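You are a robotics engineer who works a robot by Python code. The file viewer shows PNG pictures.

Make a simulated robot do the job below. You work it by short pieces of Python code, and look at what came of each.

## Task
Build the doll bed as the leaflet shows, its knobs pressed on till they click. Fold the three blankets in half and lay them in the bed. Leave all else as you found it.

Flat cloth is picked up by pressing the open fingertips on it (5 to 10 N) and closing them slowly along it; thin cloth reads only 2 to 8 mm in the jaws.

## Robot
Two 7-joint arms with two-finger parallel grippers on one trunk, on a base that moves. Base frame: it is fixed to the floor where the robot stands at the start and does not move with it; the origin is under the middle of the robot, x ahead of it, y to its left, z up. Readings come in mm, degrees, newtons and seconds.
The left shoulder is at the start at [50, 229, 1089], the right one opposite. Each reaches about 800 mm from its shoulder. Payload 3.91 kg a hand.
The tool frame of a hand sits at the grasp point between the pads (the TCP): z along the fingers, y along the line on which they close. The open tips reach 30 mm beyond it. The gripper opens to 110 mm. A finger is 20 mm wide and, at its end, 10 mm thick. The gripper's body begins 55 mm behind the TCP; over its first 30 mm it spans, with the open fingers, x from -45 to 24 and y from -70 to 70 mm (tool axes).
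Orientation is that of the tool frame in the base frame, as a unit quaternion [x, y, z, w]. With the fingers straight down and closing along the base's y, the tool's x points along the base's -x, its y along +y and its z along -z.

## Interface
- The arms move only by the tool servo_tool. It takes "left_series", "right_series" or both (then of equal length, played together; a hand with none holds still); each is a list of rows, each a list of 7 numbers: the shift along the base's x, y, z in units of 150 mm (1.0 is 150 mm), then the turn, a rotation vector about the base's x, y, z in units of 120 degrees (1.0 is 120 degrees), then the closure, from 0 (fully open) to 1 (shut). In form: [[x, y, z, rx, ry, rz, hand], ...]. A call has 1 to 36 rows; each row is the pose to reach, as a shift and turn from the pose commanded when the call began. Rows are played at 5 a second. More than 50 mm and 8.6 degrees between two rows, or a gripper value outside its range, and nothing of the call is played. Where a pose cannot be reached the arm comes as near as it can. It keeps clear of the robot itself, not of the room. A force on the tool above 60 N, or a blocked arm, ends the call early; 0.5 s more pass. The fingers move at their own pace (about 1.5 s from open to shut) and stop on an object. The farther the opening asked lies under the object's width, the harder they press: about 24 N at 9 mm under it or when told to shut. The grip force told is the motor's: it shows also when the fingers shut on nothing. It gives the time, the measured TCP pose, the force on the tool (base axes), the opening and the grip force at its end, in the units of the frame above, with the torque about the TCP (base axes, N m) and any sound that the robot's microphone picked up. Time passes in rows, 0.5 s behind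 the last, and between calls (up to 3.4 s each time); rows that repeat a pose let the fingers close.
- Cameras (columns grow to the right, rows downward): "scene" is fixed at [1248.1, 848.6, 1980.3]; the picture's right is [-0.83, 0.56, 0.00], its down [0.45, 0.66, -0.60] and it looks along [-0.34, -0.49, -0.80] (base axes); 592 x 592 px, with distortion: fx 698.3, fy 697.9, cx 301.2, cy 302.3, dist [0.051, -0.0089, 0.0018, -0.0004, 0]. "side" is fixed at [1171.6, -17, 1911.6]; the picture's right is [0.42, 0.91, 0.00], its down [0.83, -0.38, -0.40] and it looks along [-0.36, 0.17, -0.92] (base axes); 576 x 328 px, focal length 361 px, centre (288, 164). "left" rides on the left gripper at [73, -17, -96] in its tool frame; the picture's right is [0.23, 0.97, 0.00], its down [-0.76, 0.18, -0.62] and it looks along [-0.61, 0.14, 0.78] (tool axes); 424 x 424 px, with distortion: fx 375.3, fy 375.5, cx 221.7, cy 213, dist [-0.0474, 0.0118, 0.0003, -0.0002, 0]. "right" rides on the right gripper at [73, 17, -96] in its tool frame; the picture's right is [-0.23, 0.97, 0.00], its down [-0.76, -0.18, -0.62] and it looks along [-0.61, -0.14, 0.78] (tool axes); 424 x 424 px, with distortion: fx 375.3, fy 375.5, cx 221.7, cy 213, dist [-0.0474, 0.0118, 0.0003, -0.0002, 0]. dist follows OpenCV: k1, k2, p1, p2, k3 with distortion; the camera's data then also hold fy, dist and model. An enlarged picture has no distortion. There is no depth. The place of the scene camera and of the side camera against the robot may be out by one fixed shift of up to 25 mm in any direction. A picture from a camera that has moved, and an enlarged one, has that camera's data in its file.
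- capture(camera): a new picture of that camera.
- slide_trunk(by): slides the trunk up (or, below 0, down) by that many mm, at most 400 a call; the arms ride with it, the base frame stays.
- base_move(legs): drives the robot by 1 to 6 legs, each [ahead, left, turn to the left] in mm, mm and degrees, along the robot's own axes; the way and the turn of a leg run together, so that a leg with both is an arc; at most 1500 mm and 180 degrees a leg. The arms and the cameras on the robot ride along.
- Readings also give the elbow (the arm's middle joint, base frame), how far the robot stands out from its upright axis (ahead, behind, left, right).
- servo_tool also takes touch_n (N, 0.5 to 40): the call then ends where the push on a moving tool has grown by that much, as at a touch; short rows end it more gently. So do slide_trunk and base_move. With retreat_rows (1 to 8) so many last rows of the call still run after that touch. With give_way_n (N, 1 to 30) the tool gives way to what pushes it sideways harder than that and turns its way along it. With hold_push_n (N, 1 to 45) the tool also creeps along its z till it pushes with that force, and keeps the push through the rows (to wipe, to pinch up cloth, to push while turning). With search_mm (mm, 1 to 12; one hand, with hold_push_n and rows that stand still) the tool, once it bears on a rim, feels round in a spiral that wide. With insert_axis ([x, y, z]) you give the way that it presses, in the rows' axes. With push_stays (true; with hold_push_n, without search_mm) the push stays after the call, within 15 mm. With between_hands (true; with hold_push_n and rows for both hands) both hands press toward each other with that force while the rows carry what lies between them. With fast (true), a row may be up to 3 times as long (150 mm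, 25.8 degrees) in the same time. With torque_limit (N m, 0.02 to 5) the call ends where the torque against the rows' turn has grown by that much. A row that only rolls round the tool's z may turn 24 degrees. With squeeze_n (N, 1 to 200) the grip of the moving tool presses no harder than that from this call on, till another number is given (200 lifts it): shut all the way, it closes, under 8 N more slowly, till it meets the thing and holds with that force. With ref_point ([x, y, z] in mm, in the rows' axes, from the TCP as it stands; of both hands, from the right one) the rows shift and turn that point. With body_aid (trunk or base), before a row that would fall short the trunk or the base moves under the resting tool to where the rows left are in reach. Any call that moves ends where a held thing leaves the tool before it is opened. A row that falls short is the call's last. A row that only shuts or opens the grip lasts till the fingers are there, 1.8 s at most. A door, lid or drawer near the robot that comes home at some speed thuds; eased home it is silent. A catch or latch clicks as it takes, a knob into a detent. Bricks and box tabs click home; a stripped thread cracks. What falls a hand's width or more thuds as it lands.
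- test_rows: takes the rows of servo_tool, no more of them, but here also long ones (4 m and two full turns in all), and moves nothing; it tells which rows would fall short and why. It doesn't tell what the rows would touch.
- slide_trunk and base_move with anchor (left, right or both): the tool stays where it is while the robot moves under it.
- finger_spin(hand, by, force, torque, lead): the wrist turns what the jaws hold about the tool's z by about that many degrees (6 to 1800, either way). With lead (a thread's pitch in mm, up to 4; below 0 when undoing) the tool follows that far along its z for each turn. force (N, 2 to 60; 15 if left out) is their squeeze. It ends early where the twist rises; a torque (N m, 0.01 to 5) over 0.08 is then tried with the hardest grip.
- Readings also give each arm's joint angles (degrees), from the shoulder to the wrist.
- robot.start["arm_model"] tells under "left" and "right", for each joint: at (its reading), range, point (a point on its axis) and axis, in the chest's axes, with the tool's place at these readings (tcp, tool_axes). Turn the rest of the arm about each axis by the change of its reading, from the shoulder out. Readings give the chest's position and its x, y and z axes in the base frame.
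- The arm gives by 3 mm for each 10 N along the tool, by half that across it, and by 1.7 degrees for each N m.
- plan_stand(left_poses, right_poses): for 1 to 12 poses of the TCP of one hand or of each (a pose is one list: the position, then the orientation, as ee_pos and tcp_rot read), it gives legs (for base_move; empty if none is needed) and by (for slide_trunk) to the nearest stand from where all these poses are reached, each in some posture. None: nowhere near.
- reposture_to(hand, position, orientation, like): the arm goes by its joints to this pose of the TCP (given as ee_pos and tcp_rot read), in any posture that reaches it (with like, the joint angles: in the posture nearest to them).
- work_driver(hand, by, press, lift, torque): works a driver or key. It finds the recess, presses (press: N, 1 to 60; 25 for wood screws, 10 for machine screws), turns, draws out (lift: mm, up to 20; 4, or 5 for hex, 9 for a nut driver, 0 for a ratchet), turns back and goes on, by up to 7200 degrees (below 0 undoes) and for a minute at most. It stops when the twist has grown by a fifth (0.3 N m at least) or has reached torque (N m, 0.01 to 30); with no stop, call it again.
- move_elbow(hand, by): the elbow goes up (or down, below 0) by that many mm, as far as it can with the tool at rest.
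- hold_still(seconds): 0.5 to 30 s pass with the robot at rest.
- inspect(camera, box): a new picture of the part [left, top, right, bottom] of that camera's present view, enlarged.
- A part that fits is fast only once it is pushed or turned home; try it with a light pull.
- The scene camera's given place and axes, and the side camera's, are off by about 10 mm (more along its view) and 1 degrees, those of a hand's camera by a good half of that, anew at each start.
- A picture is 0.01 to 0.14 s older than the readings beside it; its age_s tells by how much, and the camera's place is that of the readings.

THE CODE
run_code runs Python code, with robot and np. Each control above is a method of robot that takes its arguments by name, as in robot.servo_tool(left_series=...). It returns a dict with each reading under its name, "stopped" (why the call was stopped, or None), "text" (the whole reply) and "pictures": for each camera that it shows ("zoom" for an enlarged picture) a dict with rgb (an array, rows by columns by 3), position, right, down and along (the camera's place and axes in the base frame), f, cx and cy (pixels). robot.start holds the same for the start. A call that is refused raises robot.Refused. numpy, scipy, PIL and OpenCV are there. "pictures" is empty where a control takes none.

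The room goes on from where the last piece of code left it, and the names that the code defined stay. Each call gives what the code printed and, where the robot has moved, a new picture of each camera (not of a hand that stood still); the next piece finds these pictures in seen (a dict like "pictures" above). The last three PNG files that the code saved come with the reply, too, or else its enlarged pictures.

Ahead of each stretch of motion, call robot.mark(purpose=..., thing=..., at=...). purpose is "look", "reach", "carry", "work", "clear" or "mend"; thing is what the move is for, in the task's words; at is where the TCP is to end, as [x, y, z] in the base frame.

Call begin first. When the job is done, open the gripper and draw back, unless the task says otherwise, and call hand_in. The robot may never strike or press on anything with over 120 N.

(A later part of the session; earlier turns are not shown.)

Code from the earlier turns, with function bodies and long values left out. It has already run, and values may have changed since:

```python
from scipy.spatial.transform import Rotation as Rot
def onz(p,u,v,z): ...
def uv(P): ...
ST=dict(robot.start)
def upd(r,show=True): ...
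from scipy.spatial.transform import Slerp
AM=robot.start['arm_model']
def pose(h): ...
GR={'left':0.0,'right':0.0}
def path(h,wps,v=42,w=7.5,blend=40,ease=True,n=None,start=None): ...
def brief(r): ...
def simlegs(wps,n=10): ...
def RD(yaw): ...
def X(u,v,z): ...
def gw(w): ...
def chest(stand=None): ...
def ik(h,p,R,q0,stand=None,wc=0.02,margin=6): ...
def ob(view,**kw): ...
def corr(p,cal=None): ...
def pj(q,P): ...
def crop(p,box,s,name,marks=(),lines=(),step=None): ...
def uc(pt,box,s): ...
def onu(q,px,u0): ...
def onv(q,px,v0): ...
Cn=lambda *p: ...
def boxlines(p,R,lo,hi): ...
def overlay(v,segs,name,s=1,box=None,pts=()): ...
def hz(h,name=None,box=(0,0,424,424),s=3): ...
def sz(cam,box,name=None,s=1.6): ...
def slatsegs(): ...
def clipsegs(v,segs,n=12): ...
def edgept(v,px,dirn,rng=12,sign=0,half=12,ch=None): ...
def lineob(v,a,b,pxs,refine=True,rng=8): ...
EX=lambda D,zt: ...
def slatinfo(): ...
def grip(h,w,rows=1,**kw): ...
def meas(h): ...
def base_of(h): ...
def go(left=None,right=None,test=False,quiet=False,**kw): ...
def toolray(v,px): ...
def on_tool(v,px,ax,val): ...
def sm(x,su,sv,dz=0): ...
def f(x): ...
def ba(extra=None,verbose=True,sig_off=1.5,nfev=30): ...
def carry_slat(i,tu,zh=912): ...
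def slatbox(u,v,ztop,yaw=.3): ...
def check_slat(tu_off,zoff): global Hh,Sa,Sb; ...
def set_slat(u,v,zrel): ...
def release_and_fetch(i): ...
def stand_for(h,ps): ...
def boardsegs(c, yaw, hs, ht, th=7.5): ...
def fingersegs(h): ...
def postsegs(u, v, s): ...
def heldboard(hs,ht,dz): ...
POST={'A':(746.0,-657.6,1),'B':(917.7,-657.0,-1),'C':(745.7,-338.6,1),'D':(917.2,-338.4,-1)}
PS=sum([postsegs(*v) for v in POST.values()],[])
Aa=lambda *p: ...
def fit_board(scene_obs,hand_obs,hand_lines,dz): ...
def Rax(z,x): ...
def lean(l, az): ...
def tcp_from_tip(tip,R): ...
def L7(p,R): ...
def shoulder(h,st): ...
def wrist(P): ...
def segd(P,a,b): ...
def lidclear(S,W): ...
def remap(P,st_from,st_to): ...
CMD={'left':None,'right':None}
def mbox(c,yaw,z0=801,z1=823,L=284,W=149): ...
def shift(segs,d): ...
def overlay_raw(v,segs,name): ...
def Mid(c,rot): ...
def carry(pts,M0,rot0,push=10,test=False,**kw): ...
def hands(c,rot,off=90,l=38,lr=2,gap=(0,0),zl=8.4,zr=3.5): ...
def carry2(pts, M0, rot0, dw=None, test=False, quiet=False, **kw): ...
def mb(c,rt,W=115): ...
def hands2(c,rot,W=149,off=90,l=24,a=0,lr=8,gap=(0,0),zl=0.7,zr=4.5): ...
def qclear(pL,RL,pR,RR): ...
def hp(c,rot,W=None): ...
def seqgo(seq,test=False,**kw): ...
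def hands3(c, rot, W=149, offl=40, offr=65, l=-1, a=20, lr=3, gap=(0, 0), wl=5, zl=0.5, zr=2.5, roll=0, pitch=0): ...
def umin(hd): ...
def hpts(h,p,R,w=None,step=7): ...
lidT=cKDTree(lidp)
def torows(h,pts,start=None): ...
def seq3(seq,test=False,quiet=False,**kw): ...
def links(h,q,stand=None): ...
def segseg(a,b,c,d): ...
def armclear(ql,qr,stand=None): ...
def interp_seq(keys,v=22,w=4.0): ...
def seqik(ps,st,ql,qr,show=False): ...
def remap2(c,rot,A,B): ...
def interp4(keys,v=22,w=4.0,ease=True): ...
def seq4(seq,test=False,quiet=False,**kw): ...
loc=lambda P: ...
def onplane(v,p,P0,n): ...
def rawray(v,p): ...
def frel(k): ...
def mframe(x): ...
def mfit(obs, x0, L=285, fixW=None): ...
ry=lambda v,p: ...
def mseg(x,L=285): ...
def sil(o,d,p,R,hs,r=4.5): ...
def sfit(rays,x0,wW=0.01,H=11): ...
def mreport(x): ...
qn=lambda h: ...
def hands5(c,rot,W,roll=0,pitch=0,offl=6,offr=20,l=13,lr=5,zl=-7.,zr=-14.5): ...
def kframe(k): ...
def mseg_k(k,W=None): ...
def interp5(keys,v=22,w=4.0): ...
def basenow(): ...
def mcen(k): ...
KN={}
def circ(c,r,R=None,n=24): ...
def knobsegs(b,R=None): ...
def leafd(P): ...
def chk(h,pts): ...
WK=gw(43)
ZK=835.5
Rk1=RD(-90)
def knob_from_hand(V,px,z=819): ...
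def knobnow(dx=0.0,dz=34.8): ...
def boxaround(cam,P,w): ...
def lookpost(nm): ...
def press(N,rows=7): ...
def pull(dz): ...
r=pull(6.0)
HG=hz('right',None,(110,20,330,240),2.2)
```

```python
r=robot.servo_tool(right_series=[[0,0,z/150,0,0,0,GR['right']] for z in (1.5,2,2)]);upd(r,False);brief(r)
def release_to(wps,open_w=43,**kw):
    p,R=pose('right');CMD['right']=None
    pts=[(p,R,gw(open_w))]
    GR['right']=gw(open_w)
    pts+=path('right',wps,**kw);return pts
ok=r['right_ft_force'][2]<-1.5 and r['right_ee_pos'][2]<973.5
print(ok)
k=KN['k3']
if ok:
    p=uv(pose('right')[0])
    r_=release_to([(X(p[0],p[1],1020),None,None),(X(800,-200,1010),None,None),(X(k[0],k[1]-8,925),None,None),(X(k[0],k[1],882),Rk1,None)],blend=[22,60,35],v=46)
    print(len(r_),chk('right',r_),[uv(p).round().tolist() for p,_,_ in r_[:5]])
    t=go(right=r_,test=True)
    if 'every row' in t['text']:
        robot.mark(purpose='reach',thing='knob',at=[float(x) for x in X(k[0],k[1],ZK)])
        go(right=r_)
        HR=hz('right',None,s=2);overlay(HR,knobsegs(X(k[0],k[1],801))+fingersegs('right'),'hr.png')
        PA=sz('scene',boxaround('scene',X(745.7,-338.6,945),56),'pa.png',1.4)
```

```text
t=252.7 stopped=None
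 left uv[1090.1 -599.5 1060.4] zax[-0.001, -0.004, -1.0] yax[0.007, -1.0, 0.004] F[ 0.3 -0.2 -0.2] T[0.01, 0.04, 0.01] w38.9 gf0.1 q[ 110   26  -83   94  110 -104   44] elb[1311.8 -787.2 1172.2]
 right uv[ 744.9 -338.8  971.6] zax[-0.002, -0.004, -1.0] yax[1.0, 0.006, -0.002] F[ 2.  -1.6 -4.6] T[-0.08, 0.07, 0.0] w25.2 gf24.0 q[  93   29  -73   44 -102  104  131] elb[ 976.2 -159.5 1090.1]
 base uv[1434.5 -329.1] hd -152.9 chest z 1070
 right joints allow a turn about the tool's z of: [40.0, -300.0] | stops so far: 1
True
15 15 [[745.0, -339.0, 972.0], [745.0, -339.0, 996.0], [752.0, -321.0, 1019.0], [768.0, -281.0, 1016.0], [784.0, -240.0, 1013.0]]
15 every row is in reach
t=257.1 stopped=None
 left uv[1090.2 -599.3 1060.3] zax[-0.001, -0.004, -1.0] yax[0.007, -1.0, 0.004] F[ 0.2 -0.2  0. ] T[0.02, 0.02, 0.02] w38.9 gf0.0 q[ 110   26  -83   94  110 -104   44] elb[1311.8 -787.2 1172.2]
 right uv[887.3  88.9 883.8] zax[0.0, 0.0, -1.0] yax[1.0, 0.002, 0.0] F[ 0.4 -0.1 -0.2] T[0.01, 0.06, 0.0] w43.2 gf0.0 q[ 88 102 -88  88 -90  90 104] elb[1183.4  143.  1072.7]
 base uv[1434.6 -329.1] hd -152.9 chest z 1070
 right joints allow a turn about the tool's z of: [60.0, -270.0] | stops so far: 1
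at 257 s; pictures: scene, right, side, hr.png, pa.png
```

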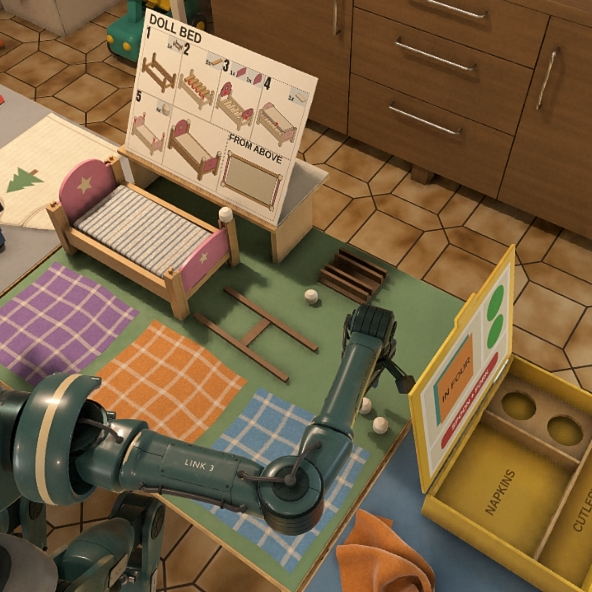

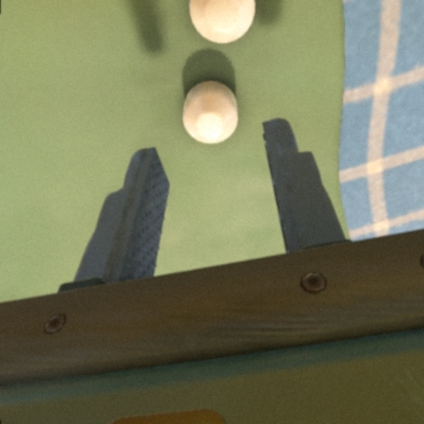

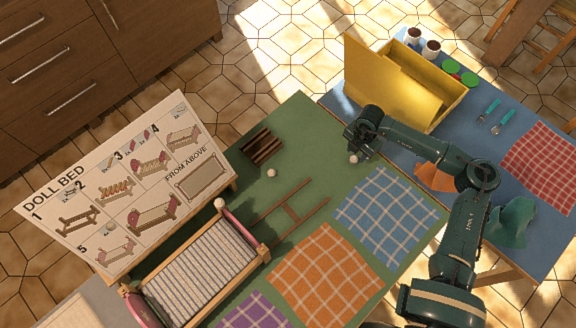

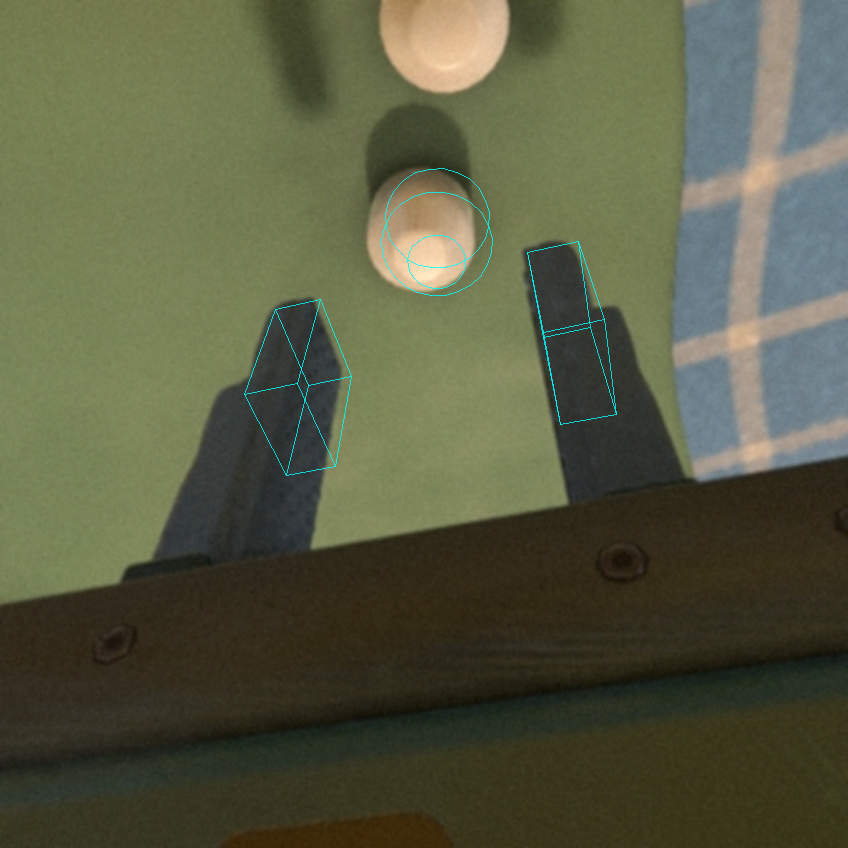

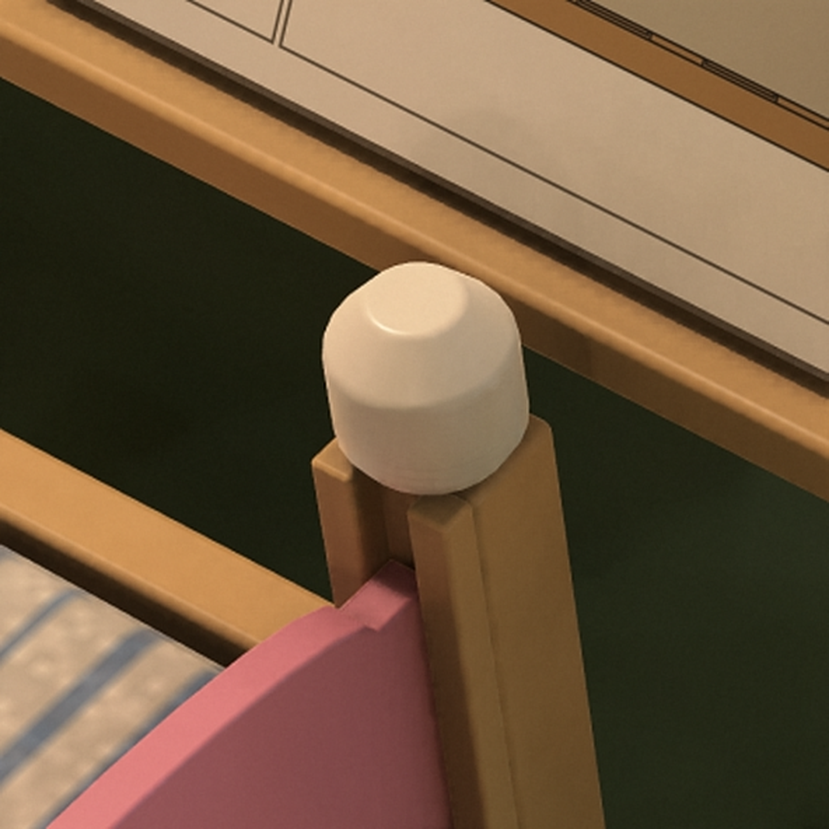

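```python
kk=knob_from_hand(HR,(421,237));print(kk)
pk=X(kk[0]+0.4,kk[1]-2.5,ZK)
r_=path('right',[(pk,Rk1,WK)],n=4);r_+=[r_[-1],(pk,Rk1,1.0)]
r=go(right=r_);CMD['right']=None
if 23<r['right_width']<28:
    P_=POST['D'];ZH=1006;p=uv(pose('right')[0])
    r_=path('right',[(X(p[0],p[1]-5,900),None,None),(X(P_[0]-3,P_[1]+75,1012),None,None),(X(P_[0],P_[1],ZH),Rk1,None)],blend=[30,45],v=44)
    print(len(r_),[uv(p).round().tolist() for p,_,_ in r_[-5:]])
    t=go(right=r_,test=True)
    if 'every row' in t['text']:
        robot.mark(purpose='carry',thing='knob',at=[float(x) for x in X(P_[0],P_[1],974)])
        go(right=r_)
        HG=hz('right',None,(110,20,330,240),2.2);overlay(HG,knobnow()+PS,'hg.png')
        PA,PB=lookpost('D')
```

```text
[884.5  92.3 819. ]
t=259.1 stopped=None
 left uv[1090.3 -599.3 1060.3] zax[-0.001, -0.004, -1.0] yax[0.007, -1.0, 0.004] F[ 0.1 -0.1  0. ] T[0.02, 0.01, 0.02] w38.9 gf0.0 q[ 110   26  -83   94  110 -104   44] elb[1311.8 -787.2 1172.2]
 right uv[885.1  89.6 835.6] zax[-0.001, 0.002, -1.0] yax[1.0, -0.006, -0.001] F[-0.2 -0.2  0.2] T[0.02, 0.02, 0.01] w25.9 gf23.7 q[ 84 100 -93  87 -89  81 104] elb[1177.2  140.9 1072.9]
 base uv[1434.5 -329.1] hd -152.9 chest z 1070
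 right joints allow a turn about the tool's z of: [60.0, -270.0] | stops so far: 1
14 [[911.0, -220.0, 998.0], [913.0, -257.0, 1007.0], [916.0, -298.0, 1009.0], [917.0, -326.0, 1007.0], [917.0, -338.0, 1006.0]]
14 every row is in reach
t=262.3 stopped=None
 left uv[1090.3 -599.3 1060.3] zax[-0.001, -0.004, -1.0] yax[0.007, -1.0, 0.004] F[-0.  -0.4 -0.4] T[0.06, -0.01, 0.02] w38.9 gf0.1 q[ 110   26  -83   94  110 -104   44] elb[1310.9 -786.9 1172.1]
 right uv[ 917.9 -338.7 1005.6] zax[0.003, 0.002, -1.0] yax[1.0, -0.001, 0.003] F[ 0.2 -0.1  0. ] T[0.01, 0.04, 0.0] w25.9 gf24.0 q[106  48 -89  97 -78 102 168] elb[ 996.9  -56.2 1132.1]
 base uv[1434.6 -329.1] hd -152.9 chest z 1071
 right joints allow a turn about the tool's z of: [0.0, -340.0] | stops so far: 1
at 262 s; pictures: scene, right, side, hg.png, pa.png, pb.png
```

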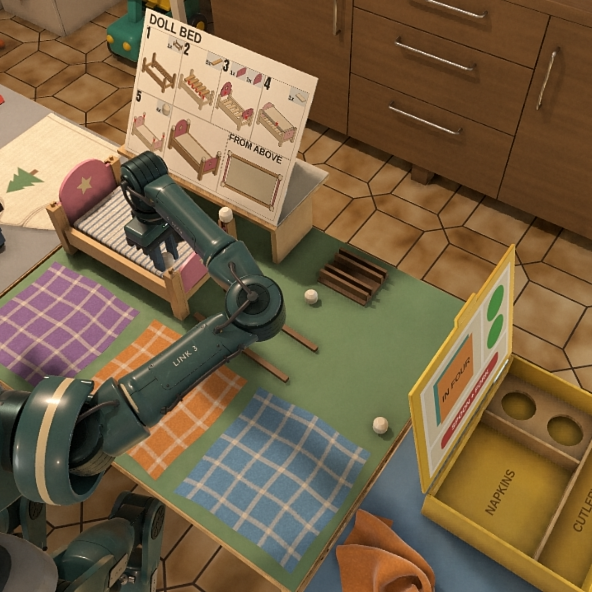

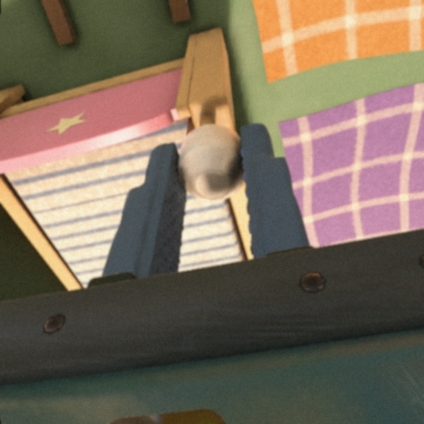

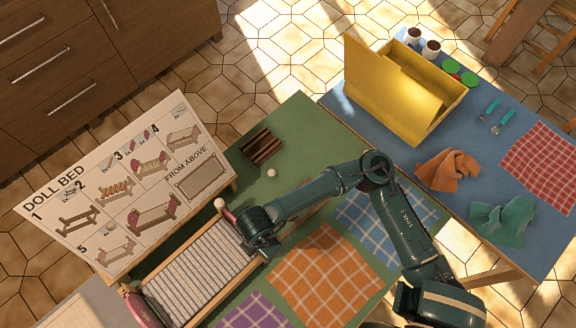

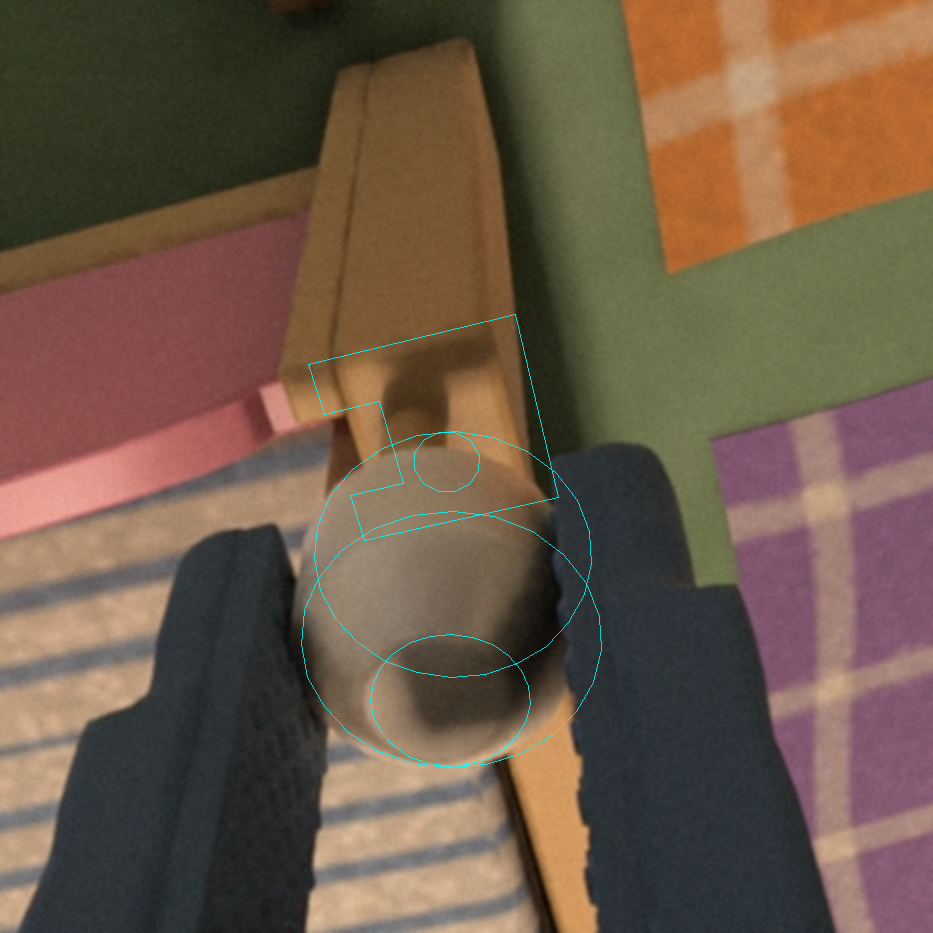

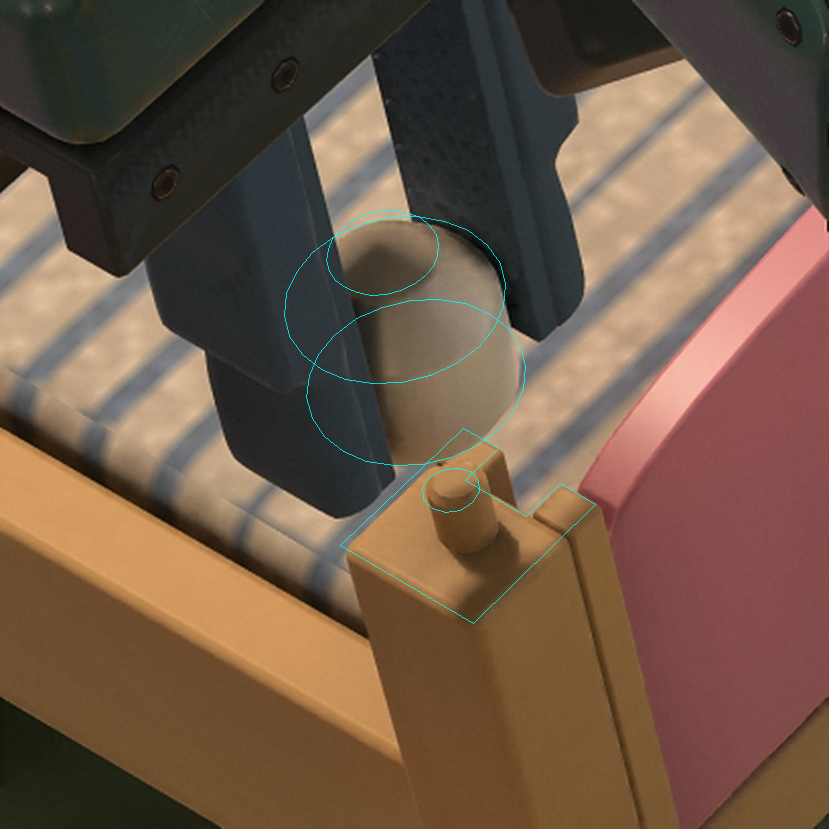

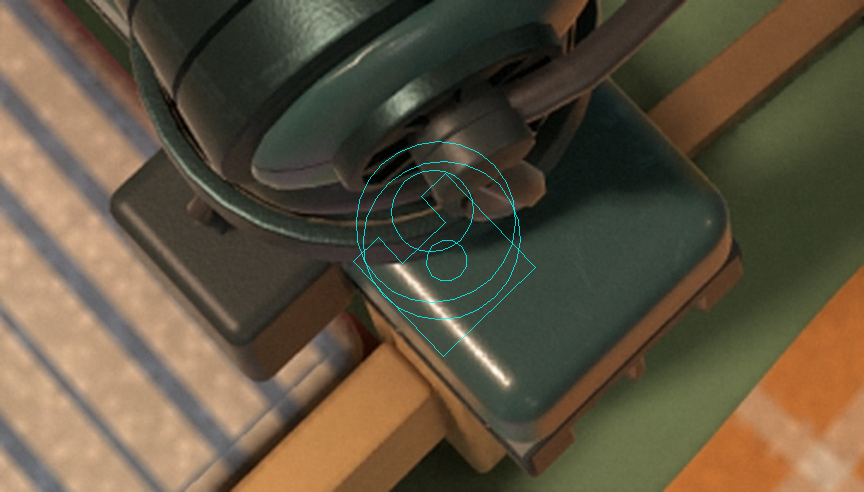

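```python
def hoff(V,pa,pb,z): return (uv(onz(corr(V),*pa,z))-uv(onz(corr(V),*pb,z)))[:2]
dp=hoff(HG,(282,372),(309,364),939);dk=hoff(HG,(443,640),(451,640),987);print(dp,dk)
cur=uv(pose('right')[0])[:2];tgt=np.array(P_[:2])+0.8*(dp-dk);print(cur,tgt)
Rd=RD(-82)
def seat(tgt,R):
    robot.mark(purpose='work',thing='knob',at=[float(x) for x in X(*tgt,974)])
    p,R0=pose('right');sl=Slerp([0,1],Rot.concatenate([R0,R]));z0=p[2];c=uv(p)[:2]
    r_=[(X(*(c+(tgt-c)*s),z),sl(s),1.0) for s,z in((.5,z0-5),(1,z0-12),(1,989),(1,986),(1,983),(1,980),(1,977),(1,974))]
    r=go(right=r_,touch_n=5);return r
r=seat(tgt,Rd)
if r['right_ee_pos'][2]<980.5:
    r=press(26)
    if 'heard' in r: r=pull(17)
HG=hz('right',None,(110,20,330,240),2.2);overlay(HG,knobnow()+PS,'hg.png')
PA=sz('scene',boxaround('scene',X(P_[0],P_[1],950),56),'pa.png',1.4)
```

```text
[-3.3 -0.2] [-0.7  0.2]
[ 917.9 -338.7] [ 915.2 -338.7]
t=264.8 stopped=stopped in row 8 (right hand): the force on the tool changed by as much as was asked; the commanded pose now lies on the row's line, as far along as the tool got
 left uv[1090.4 -599.4 1060.3] zax[-0.001, -0.004, -1.0] yax[0.007, -1.0, 0.004] F[ 0.  -0.5 -0.3] T[0.07, 0.02, 0.02] w38.9 gf0.1 q[ 110   26  -83   94  110 -104   44] elb[1311.9 -787.3 1171.9]
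 right uv[ 914.6 -338.6  977.6] zax[-0.002, -0.001, -1.0] yax[0.99, 0.142, -0.002] F[ 0.2 -0.1  0.9] T[0.0, 0.02, 0.01] w25.9 gf24.4 q[102  49 -89  99 -80  99 160] elb[ 995.   -52.6 1117.9]
 base uv[1434.6 -329.1] hd -152.9 chest z 1071
 right joints allow a turn about the tool's z of: [10.0, -330.0] | stops so far: 1 | stopped in row 8 (right hand): the force on the tool changed by as much as was asked; the commanded pose now lies on the row's line, as far along as the tool got
t=266.3 stopped=None
 left uv[1092.1 -599.3 1060.9] zax[-0.001, -0.004, -1.0] yax[0.007, -1.0, 0.004] F[ 0.3 -0.3 -0.4] T[0.03, 0.04, 0.01] w38.9 gf0.0 q[ 110   26  -83   94  110 -104   44] elb[1311.9 -787.3 1171.9]
 right uv[ 915.1 -338.9  972.2] zax[-0.008, -0.006, -1.0] yax[0.99, 0.142, -0.009] F[ 0.6  1.4 26.6] T[0.19, -0.09, -0.02] w25.9 gf24.2 q[102  49 -89  99 -81  98 160] elb[ 995.4  -51.5 1115.1]
 base uv[1434.5 -329.1] hd -152.9 chest z 1071
 right joints allow a turn about the tool's z of: [10.0, -330.0] | heard: snap | stops so far: 1
t=267.3 stopped=None
 left uv[1089.7 -599.7 1060.4] zax[-0.001, -0.004, -1.0] yax[0.007, -1.0, 0.004] F[-0.1 -0.4  0. ] T[0.06, -0.01, 0.01] w38.9 gf0.1 q[ 110   26  -83   94  110 -104   44] elb[1311.9 -787.3 1171.9]
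 right uv[ 913.4 -338.6  972.6] zax[-0.002, -0.004, -1.0] yax[0.99, 0.142, -0.002] F[-1.  -2.1 -5.9] T[-0.08, 0.07, 0.03] w25.9 gf24.5 q[102  49 -89  99 -81  98 160] elb[ 995.   -52.5 1115.1]
 base uv[1434.5 -329.1] hd -152.9 chest z 1070
 right joints allow a turn about the tool's z of: [10.0, -330.0] | stops so far: 1
None
at 267 s; pictures: scene, right, side, hg.png, pa.png
```

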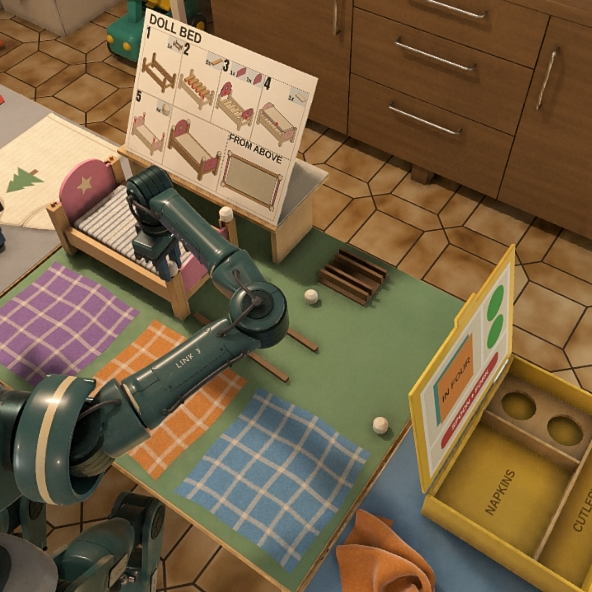

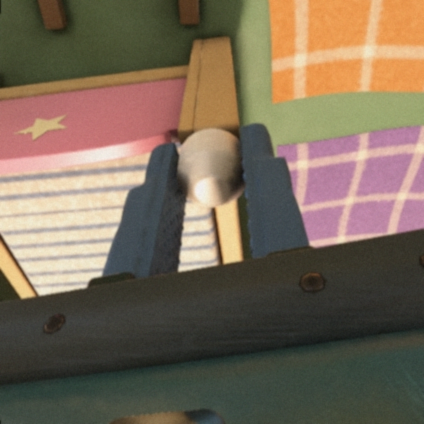

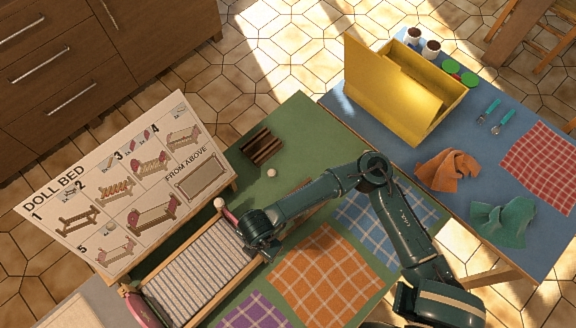

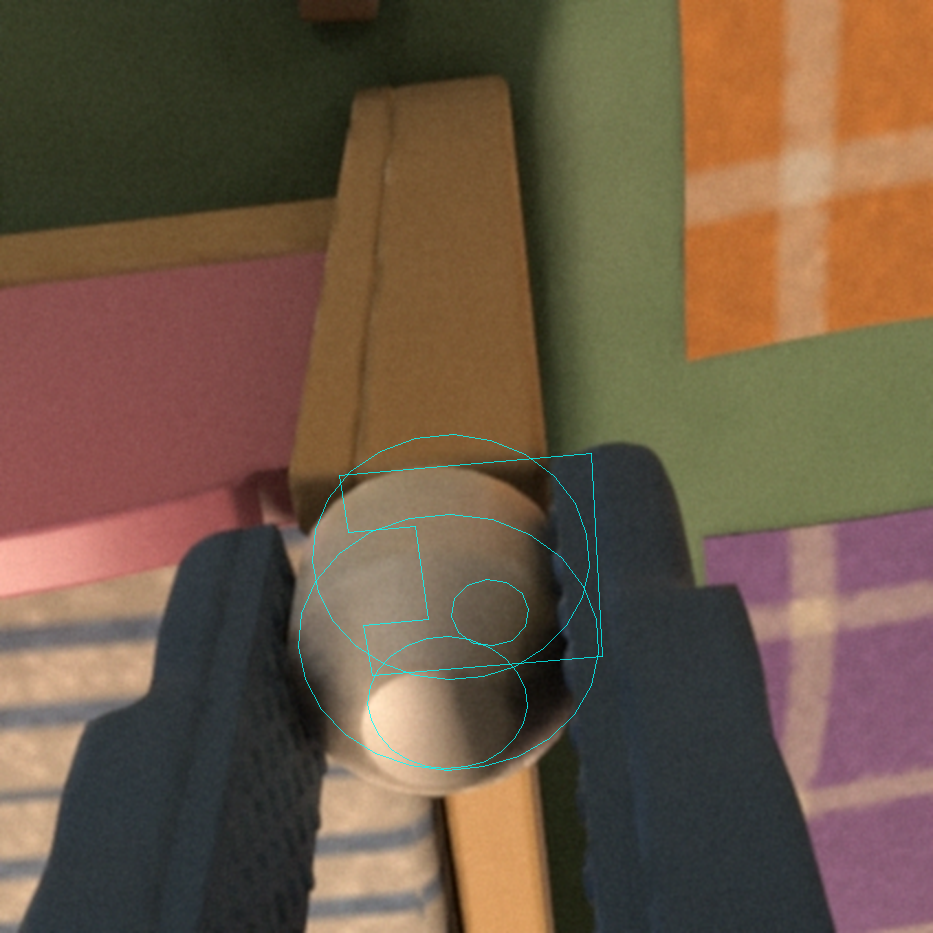

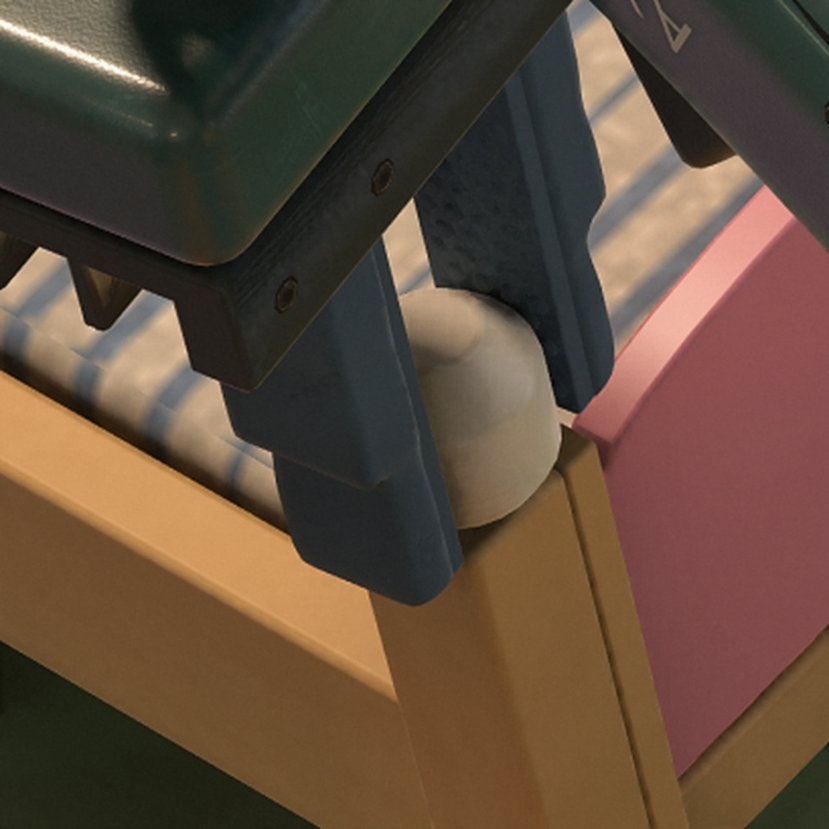

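```python
print(AM['right']['range'])
for st in [(1440,-340,-108,1071),(1440,-350,-116,1071)]:
    qr=np.array([95,40,-80,60,-95,100,20.])
    for nm,p,yw in (('B',X(917.7,-657,1005),0),('k2',X(731.7,-139,836),0),('k2',X(731.7,-139,836),-20),('A',X(746,-657.6,1040),0),('A',X(746,-657.6,965),0)):
        qr,e,el=ik('right',p,RD(yw),qr,stand=st);print(st,nm,np.round(qr),round(e,1),el.round())
k=KN['k4'];Rk4=RD(-45)
p,R=pose('right');pu=uv(p)
r_=release_to([(X(pu[0],pu[1],1020),None,None),(X(912,-200,1005),None,None),(X(k[0],k[1]-10,925),RD(-50),None),(X(k[0],k[1],882),Rk4,None)],blend=[22,60,35],v=46)
r_=[(p+[0,0,-2.5],R,1.0)]+[(a+[0,0,-2.5] if i==0 else a,b,c) for i,(a,b,c) in enumerate(r_)]
print(len(r_),min(lidT.query(hpts('right',a,b,43))[0].min() for a,b,_ in r_[-5:]))
t=go(right=r_,test=True)
if 'every row' in t['text']:
    robot.mark(purpose='reach',thing='knob',at=[float(x) for x in X(k[0],k[1],ZK)])
    go(right=r_)
    HR=hz('right',None,s=2);overlay(HR,knobsegs(X(k[0],k[1],801))+fingersegs('right'),'hr.png')
    S5=sz('scene',(40,130,260,330),None,1.6);overlay(S5,PS,'s5.png')
```

```text
[[-66.0, 170.0], [-23.0, 147.0], [-147.0, 147.0], [2.0, 144.0], [-164.0, 164.0], [-115.0, 115.0], [-172.0, 172.0]]
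(1440, -340, -108, 1071) B [ 127.   63. -117.   89.  -74.   96.   95.] 0.0 [ 911. -359. 1157.]
(1440, -340, -108, 1071) k2 [ 74. 127. -99.  75. -74.  72.  16.] 0.0 [1012.  -79. 1116.]
(1440, -340, -108, 1071) k2 [ 48. 125. -99.  75. -50.  58.  28.] 0.0 [ 992. -118. 1176.]
(1440, -340, -108, 1071) A [110.  51. -93.  34. -93. 107.  55.] 0.0 [ 929. -436. 1142.]
(1440, -340, -108, 1071) A [ 111.   56. -115.   45.  -77.   93.   59.] 0.0 [ 917. -412. 1132.]
(1440, -350, -116, 1071) B [ 123.   51. -117.   83.  -70.   92.   92.] 0.0 [ 927. -357. 1177.]
(1440, -350, -116, 1071) k2 [ 85. 118. -97.  75. -85.  79.  20.] 0.0 [1015.  -55. 1079.]
(1440, -350, -116, 1071) k2 [ 73. 118. -94.  75. -77.  73.  39.] 0.0 [1011.  -61. 1107.]
(1440, -350, -116, 1071) A [ 106.   29.  -78.    8. -108.  106.   42.] 0.5 [ 975. -478. 1151.]
(1440, -350, -116, 1071) A [ 106.   41. -112.   32.  -74.   94.   54.] 0.0 [ 938. -427. 1130.]
16 15.497679213724957
16 every row is in reach
t=271.0 stopped=None
 left uv[1090.3 -599.5 1060.3] zax[-0.001, -0.004, -1.0] yax[0.007, -1.0, 0.004] F[-0.  -0.4  0. ] T[0.05, -0.01, 0.01] w38.9 gf0.0 q[ 110   26  -83   94  110 -104   44] elb[1311.9 -787.3 1171.9]
 right uv[905.7 134.7 884.7] zax[-0.001, 0.006, -1.0] yax[0.707, 0.708, 0.003] F[ 0.3 -0.1  0.3] T[0.01, 0.05, 0.01] w42.7 gf0.1 q[101 106 -96  86 -94  94  52] elb[1205.7  149.6 1056. ]
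 base uv[1434.6 -329.1] hd -152.9 chest z 1070
 right joints allow a turn about the tool's z of: [120.0, -220.0] | stops so far: 1
at 271 s; pictures: scene, right, side, hr.png, s5.png
```

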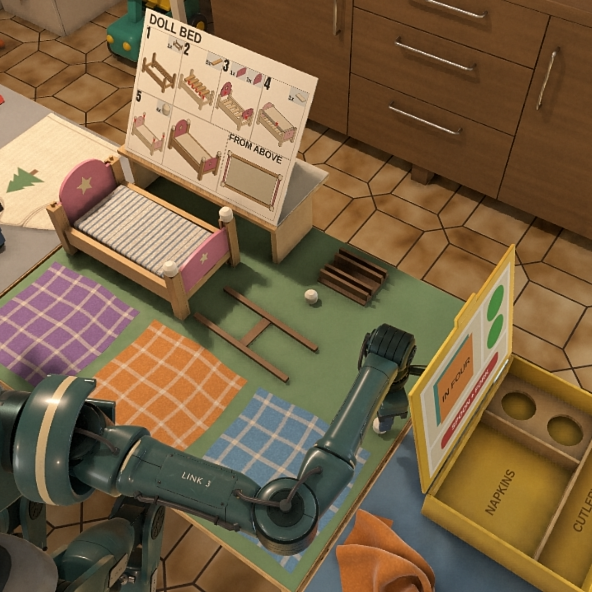

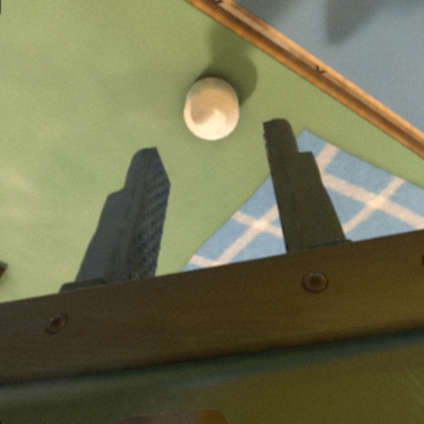

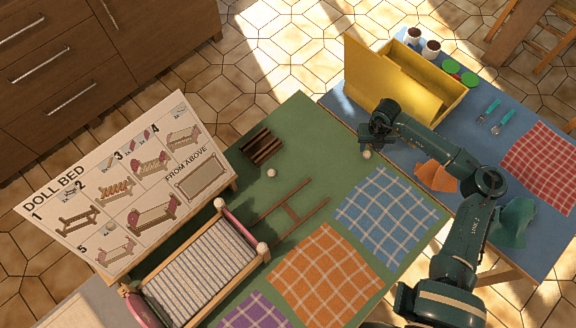

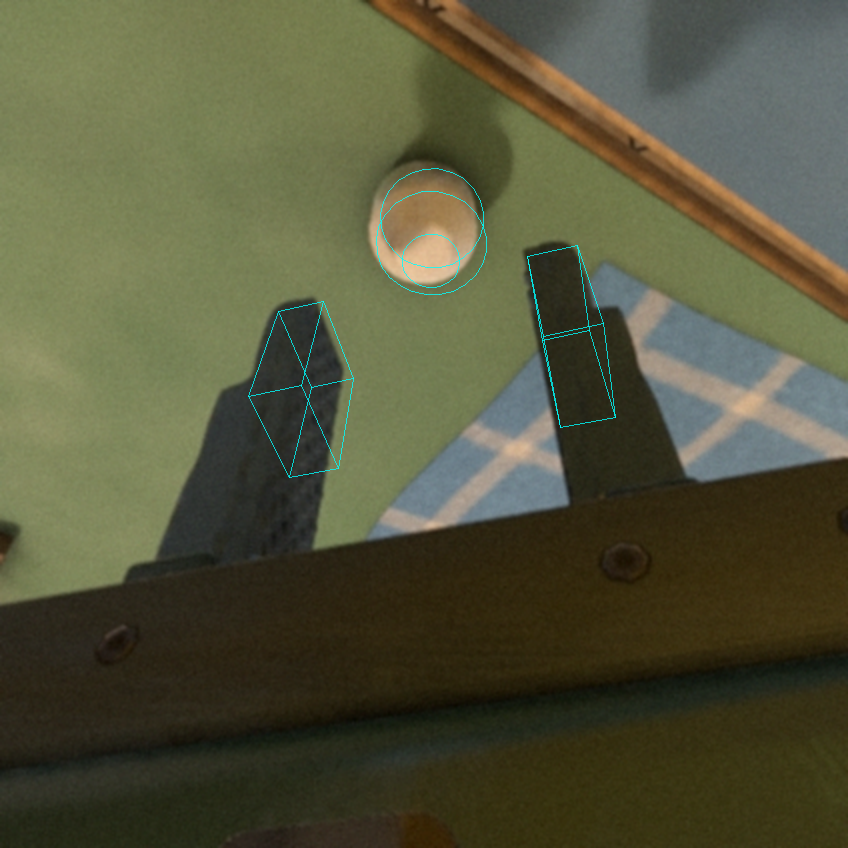

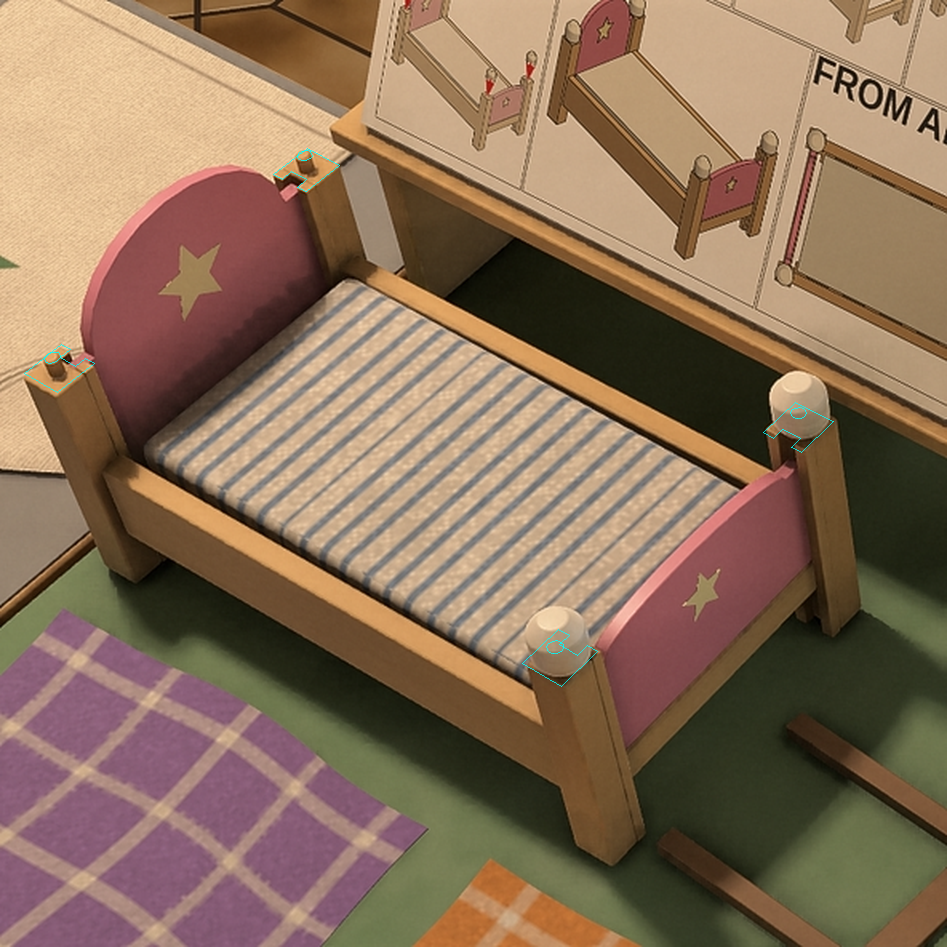

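```python
kk=knob_from_hand(HR,(423,231));print(kk)
pk=X(kk[0],kk[1],ZK)+Rk4.apply([-2.5,0.4,0])
r_=path('right',[(pk,Rk4,WK)],n=4);r_+=[r_[-1],(pk,Rk4,1.0)]
r=go(right=r_);CMD['right']=None
S2_=np.array([1440,-345,-110.]);B0=basenow()
c,yw=remap2((921,-650),0,S2_,B0);print(c,yw)
if 23<r['right_width']<28:
    p=uv(pose('right')[0])
    r_=path('right',[(X(p[0],p[1]-10,885),None,None),(X(c[0],c[1],1042),RD(yw),None)],blend=[30],v=44)
    print(len(r_),min(lidT.query(hpts('right',a,b,27))[0].min() for a,b,_ in r_[:6]))
    legs,tr=simlegs([tuple(S2_)]);print(legs)
    for b in tr[1::2]: print(np.round(b),np.round(remap2(c,0,B0,b)[0]),np.round(remap2(uv(pose('left')[0]),0,B0,b)[0]))
    t=go(right=r_,test=True)
    if 'every row' in t['text']:
        robot.mark(purpose='carry',thing='knob',at=[float(x) for x in X(917.7,-657,974)])
        go(right=r_)
        r=robot.base_move(legs=legs);upd(r,False);brief(r);CMD['left']=CMD['right']=None
        HG=hz('right',None,(0,0,424,424),2.2);overlay(HG,knobnow()+PS,'hg.png')
        HL=hz('left','hl.png',s=1.5)
```

```text
[900.4 137.1 819. ]
t=272.9 stopped=None
 left uv[1090.3 -599.5 1060.2] zax[-0.001, -0.004, -1.0] yax[0.007, -1.0, 0.004] F[-0.1 -0.4 -0.1] T[0.05, -0.02, 0.01] w38.9 gf0.0 q[ 110   26  -83   94  110 -104   44] elb[1311.9 -787.3 1171.9]
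 right uv[902.1 135.2 835.6] zax[0.003, 0.001, -1.0] yax[0.705, 0.709, 0.002] F[ 0.4  0.1 -0.2] T[-0.02, 0.05, 0.0] w25.7 gf23.4 q[ 100  105 -105   84  -92   85   51] elb[1201.3  147.9 1053.9]
 base uv[1434.5 -329.1] hd -152.9 chest z 1070
 right joints allow a turn about the tool's z of: [120.0, -220.0] | stops so far: 1
(np.float64(846.6538971539761), np.float64(-199.1916310570475)) -42.900000000000006
12 25.241410302174383
[[8.479158271315413, 15.050509285060919, 42.900000000000006]]
[1435. -333. -144.] [ 834. -292.] [1135. -651.]
[1435. -336. -136.] [ 835. -385.] [1186. -696.]
[1436. -339. -127.] [ 850. -477.] [1244. -732.]
[1438. -342. -119.] [ 879. -566.] [1306. -760.]
[1440. -345. -110.] [ 921. -650.] [1372. -777.]
12 every row is in reach
t=275.8 stopped=None
 left uv[1090.4 -599.4 1060.3] zax[-0.001, -0.004, -1.0] yax[0.007, -1.0, 0.004] F[ 0.1 -0.4 -0.3] T[0.05, 0.02, 0.02] w38.9 gf0.1 q[ 110   26  -83   94  110 -104   44] elb[1310.9 -786.9 1172. ]
 right uv[ 847.2 -199.5 1042.2] zax[0.002, -0.004, -1.0] yax[0.689, 0.725, -0.001] F[ 0.1 -0.1 -0.4] T[0.03, 0.02, -0.01] w25.7 gf24.2 q[111  62 -89  87 -81 110  97] elb[1030.7   15.5 1128.1]
 base uv[1434.6 -329.1] hd -152.9 chest z 1070
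 right joints allow a turn about the tool's z of: [70.0, -270.0] | stops so far: 1
t=278.3 stopped=None
 left uv[1379.2 -779.5 1060.2] zax[0.002, -0.002, -1.0] yax[0.701, -0.713, 0.003] F[ 0.4 -0.5 -0.4] T[0.05, 0.06, 0.02] w38.9 gf0.1 q[ 110   26  -83   94  110 -104   44] elb[1668.3 -760.6 1172. ]
 right uv[ 925.8 -662.1 1041.8] zax[0.001, -0.004, -1.0] yax[-0.015, 1.0, -0.004] F[ 0.   0.  -0.3] T[0.01, 0.01, 0.0] w25.7 gf24.0 q[110  62 -89  87 -81 110  97] elb[ 908.1 -379.5 1128. ]
 base uv[1438.2 -346.3] hd -109.0 chest z 1070
 stops so far: 1
at 278 s; pictures: scene, right, left, side, hg.png, hl.png
```

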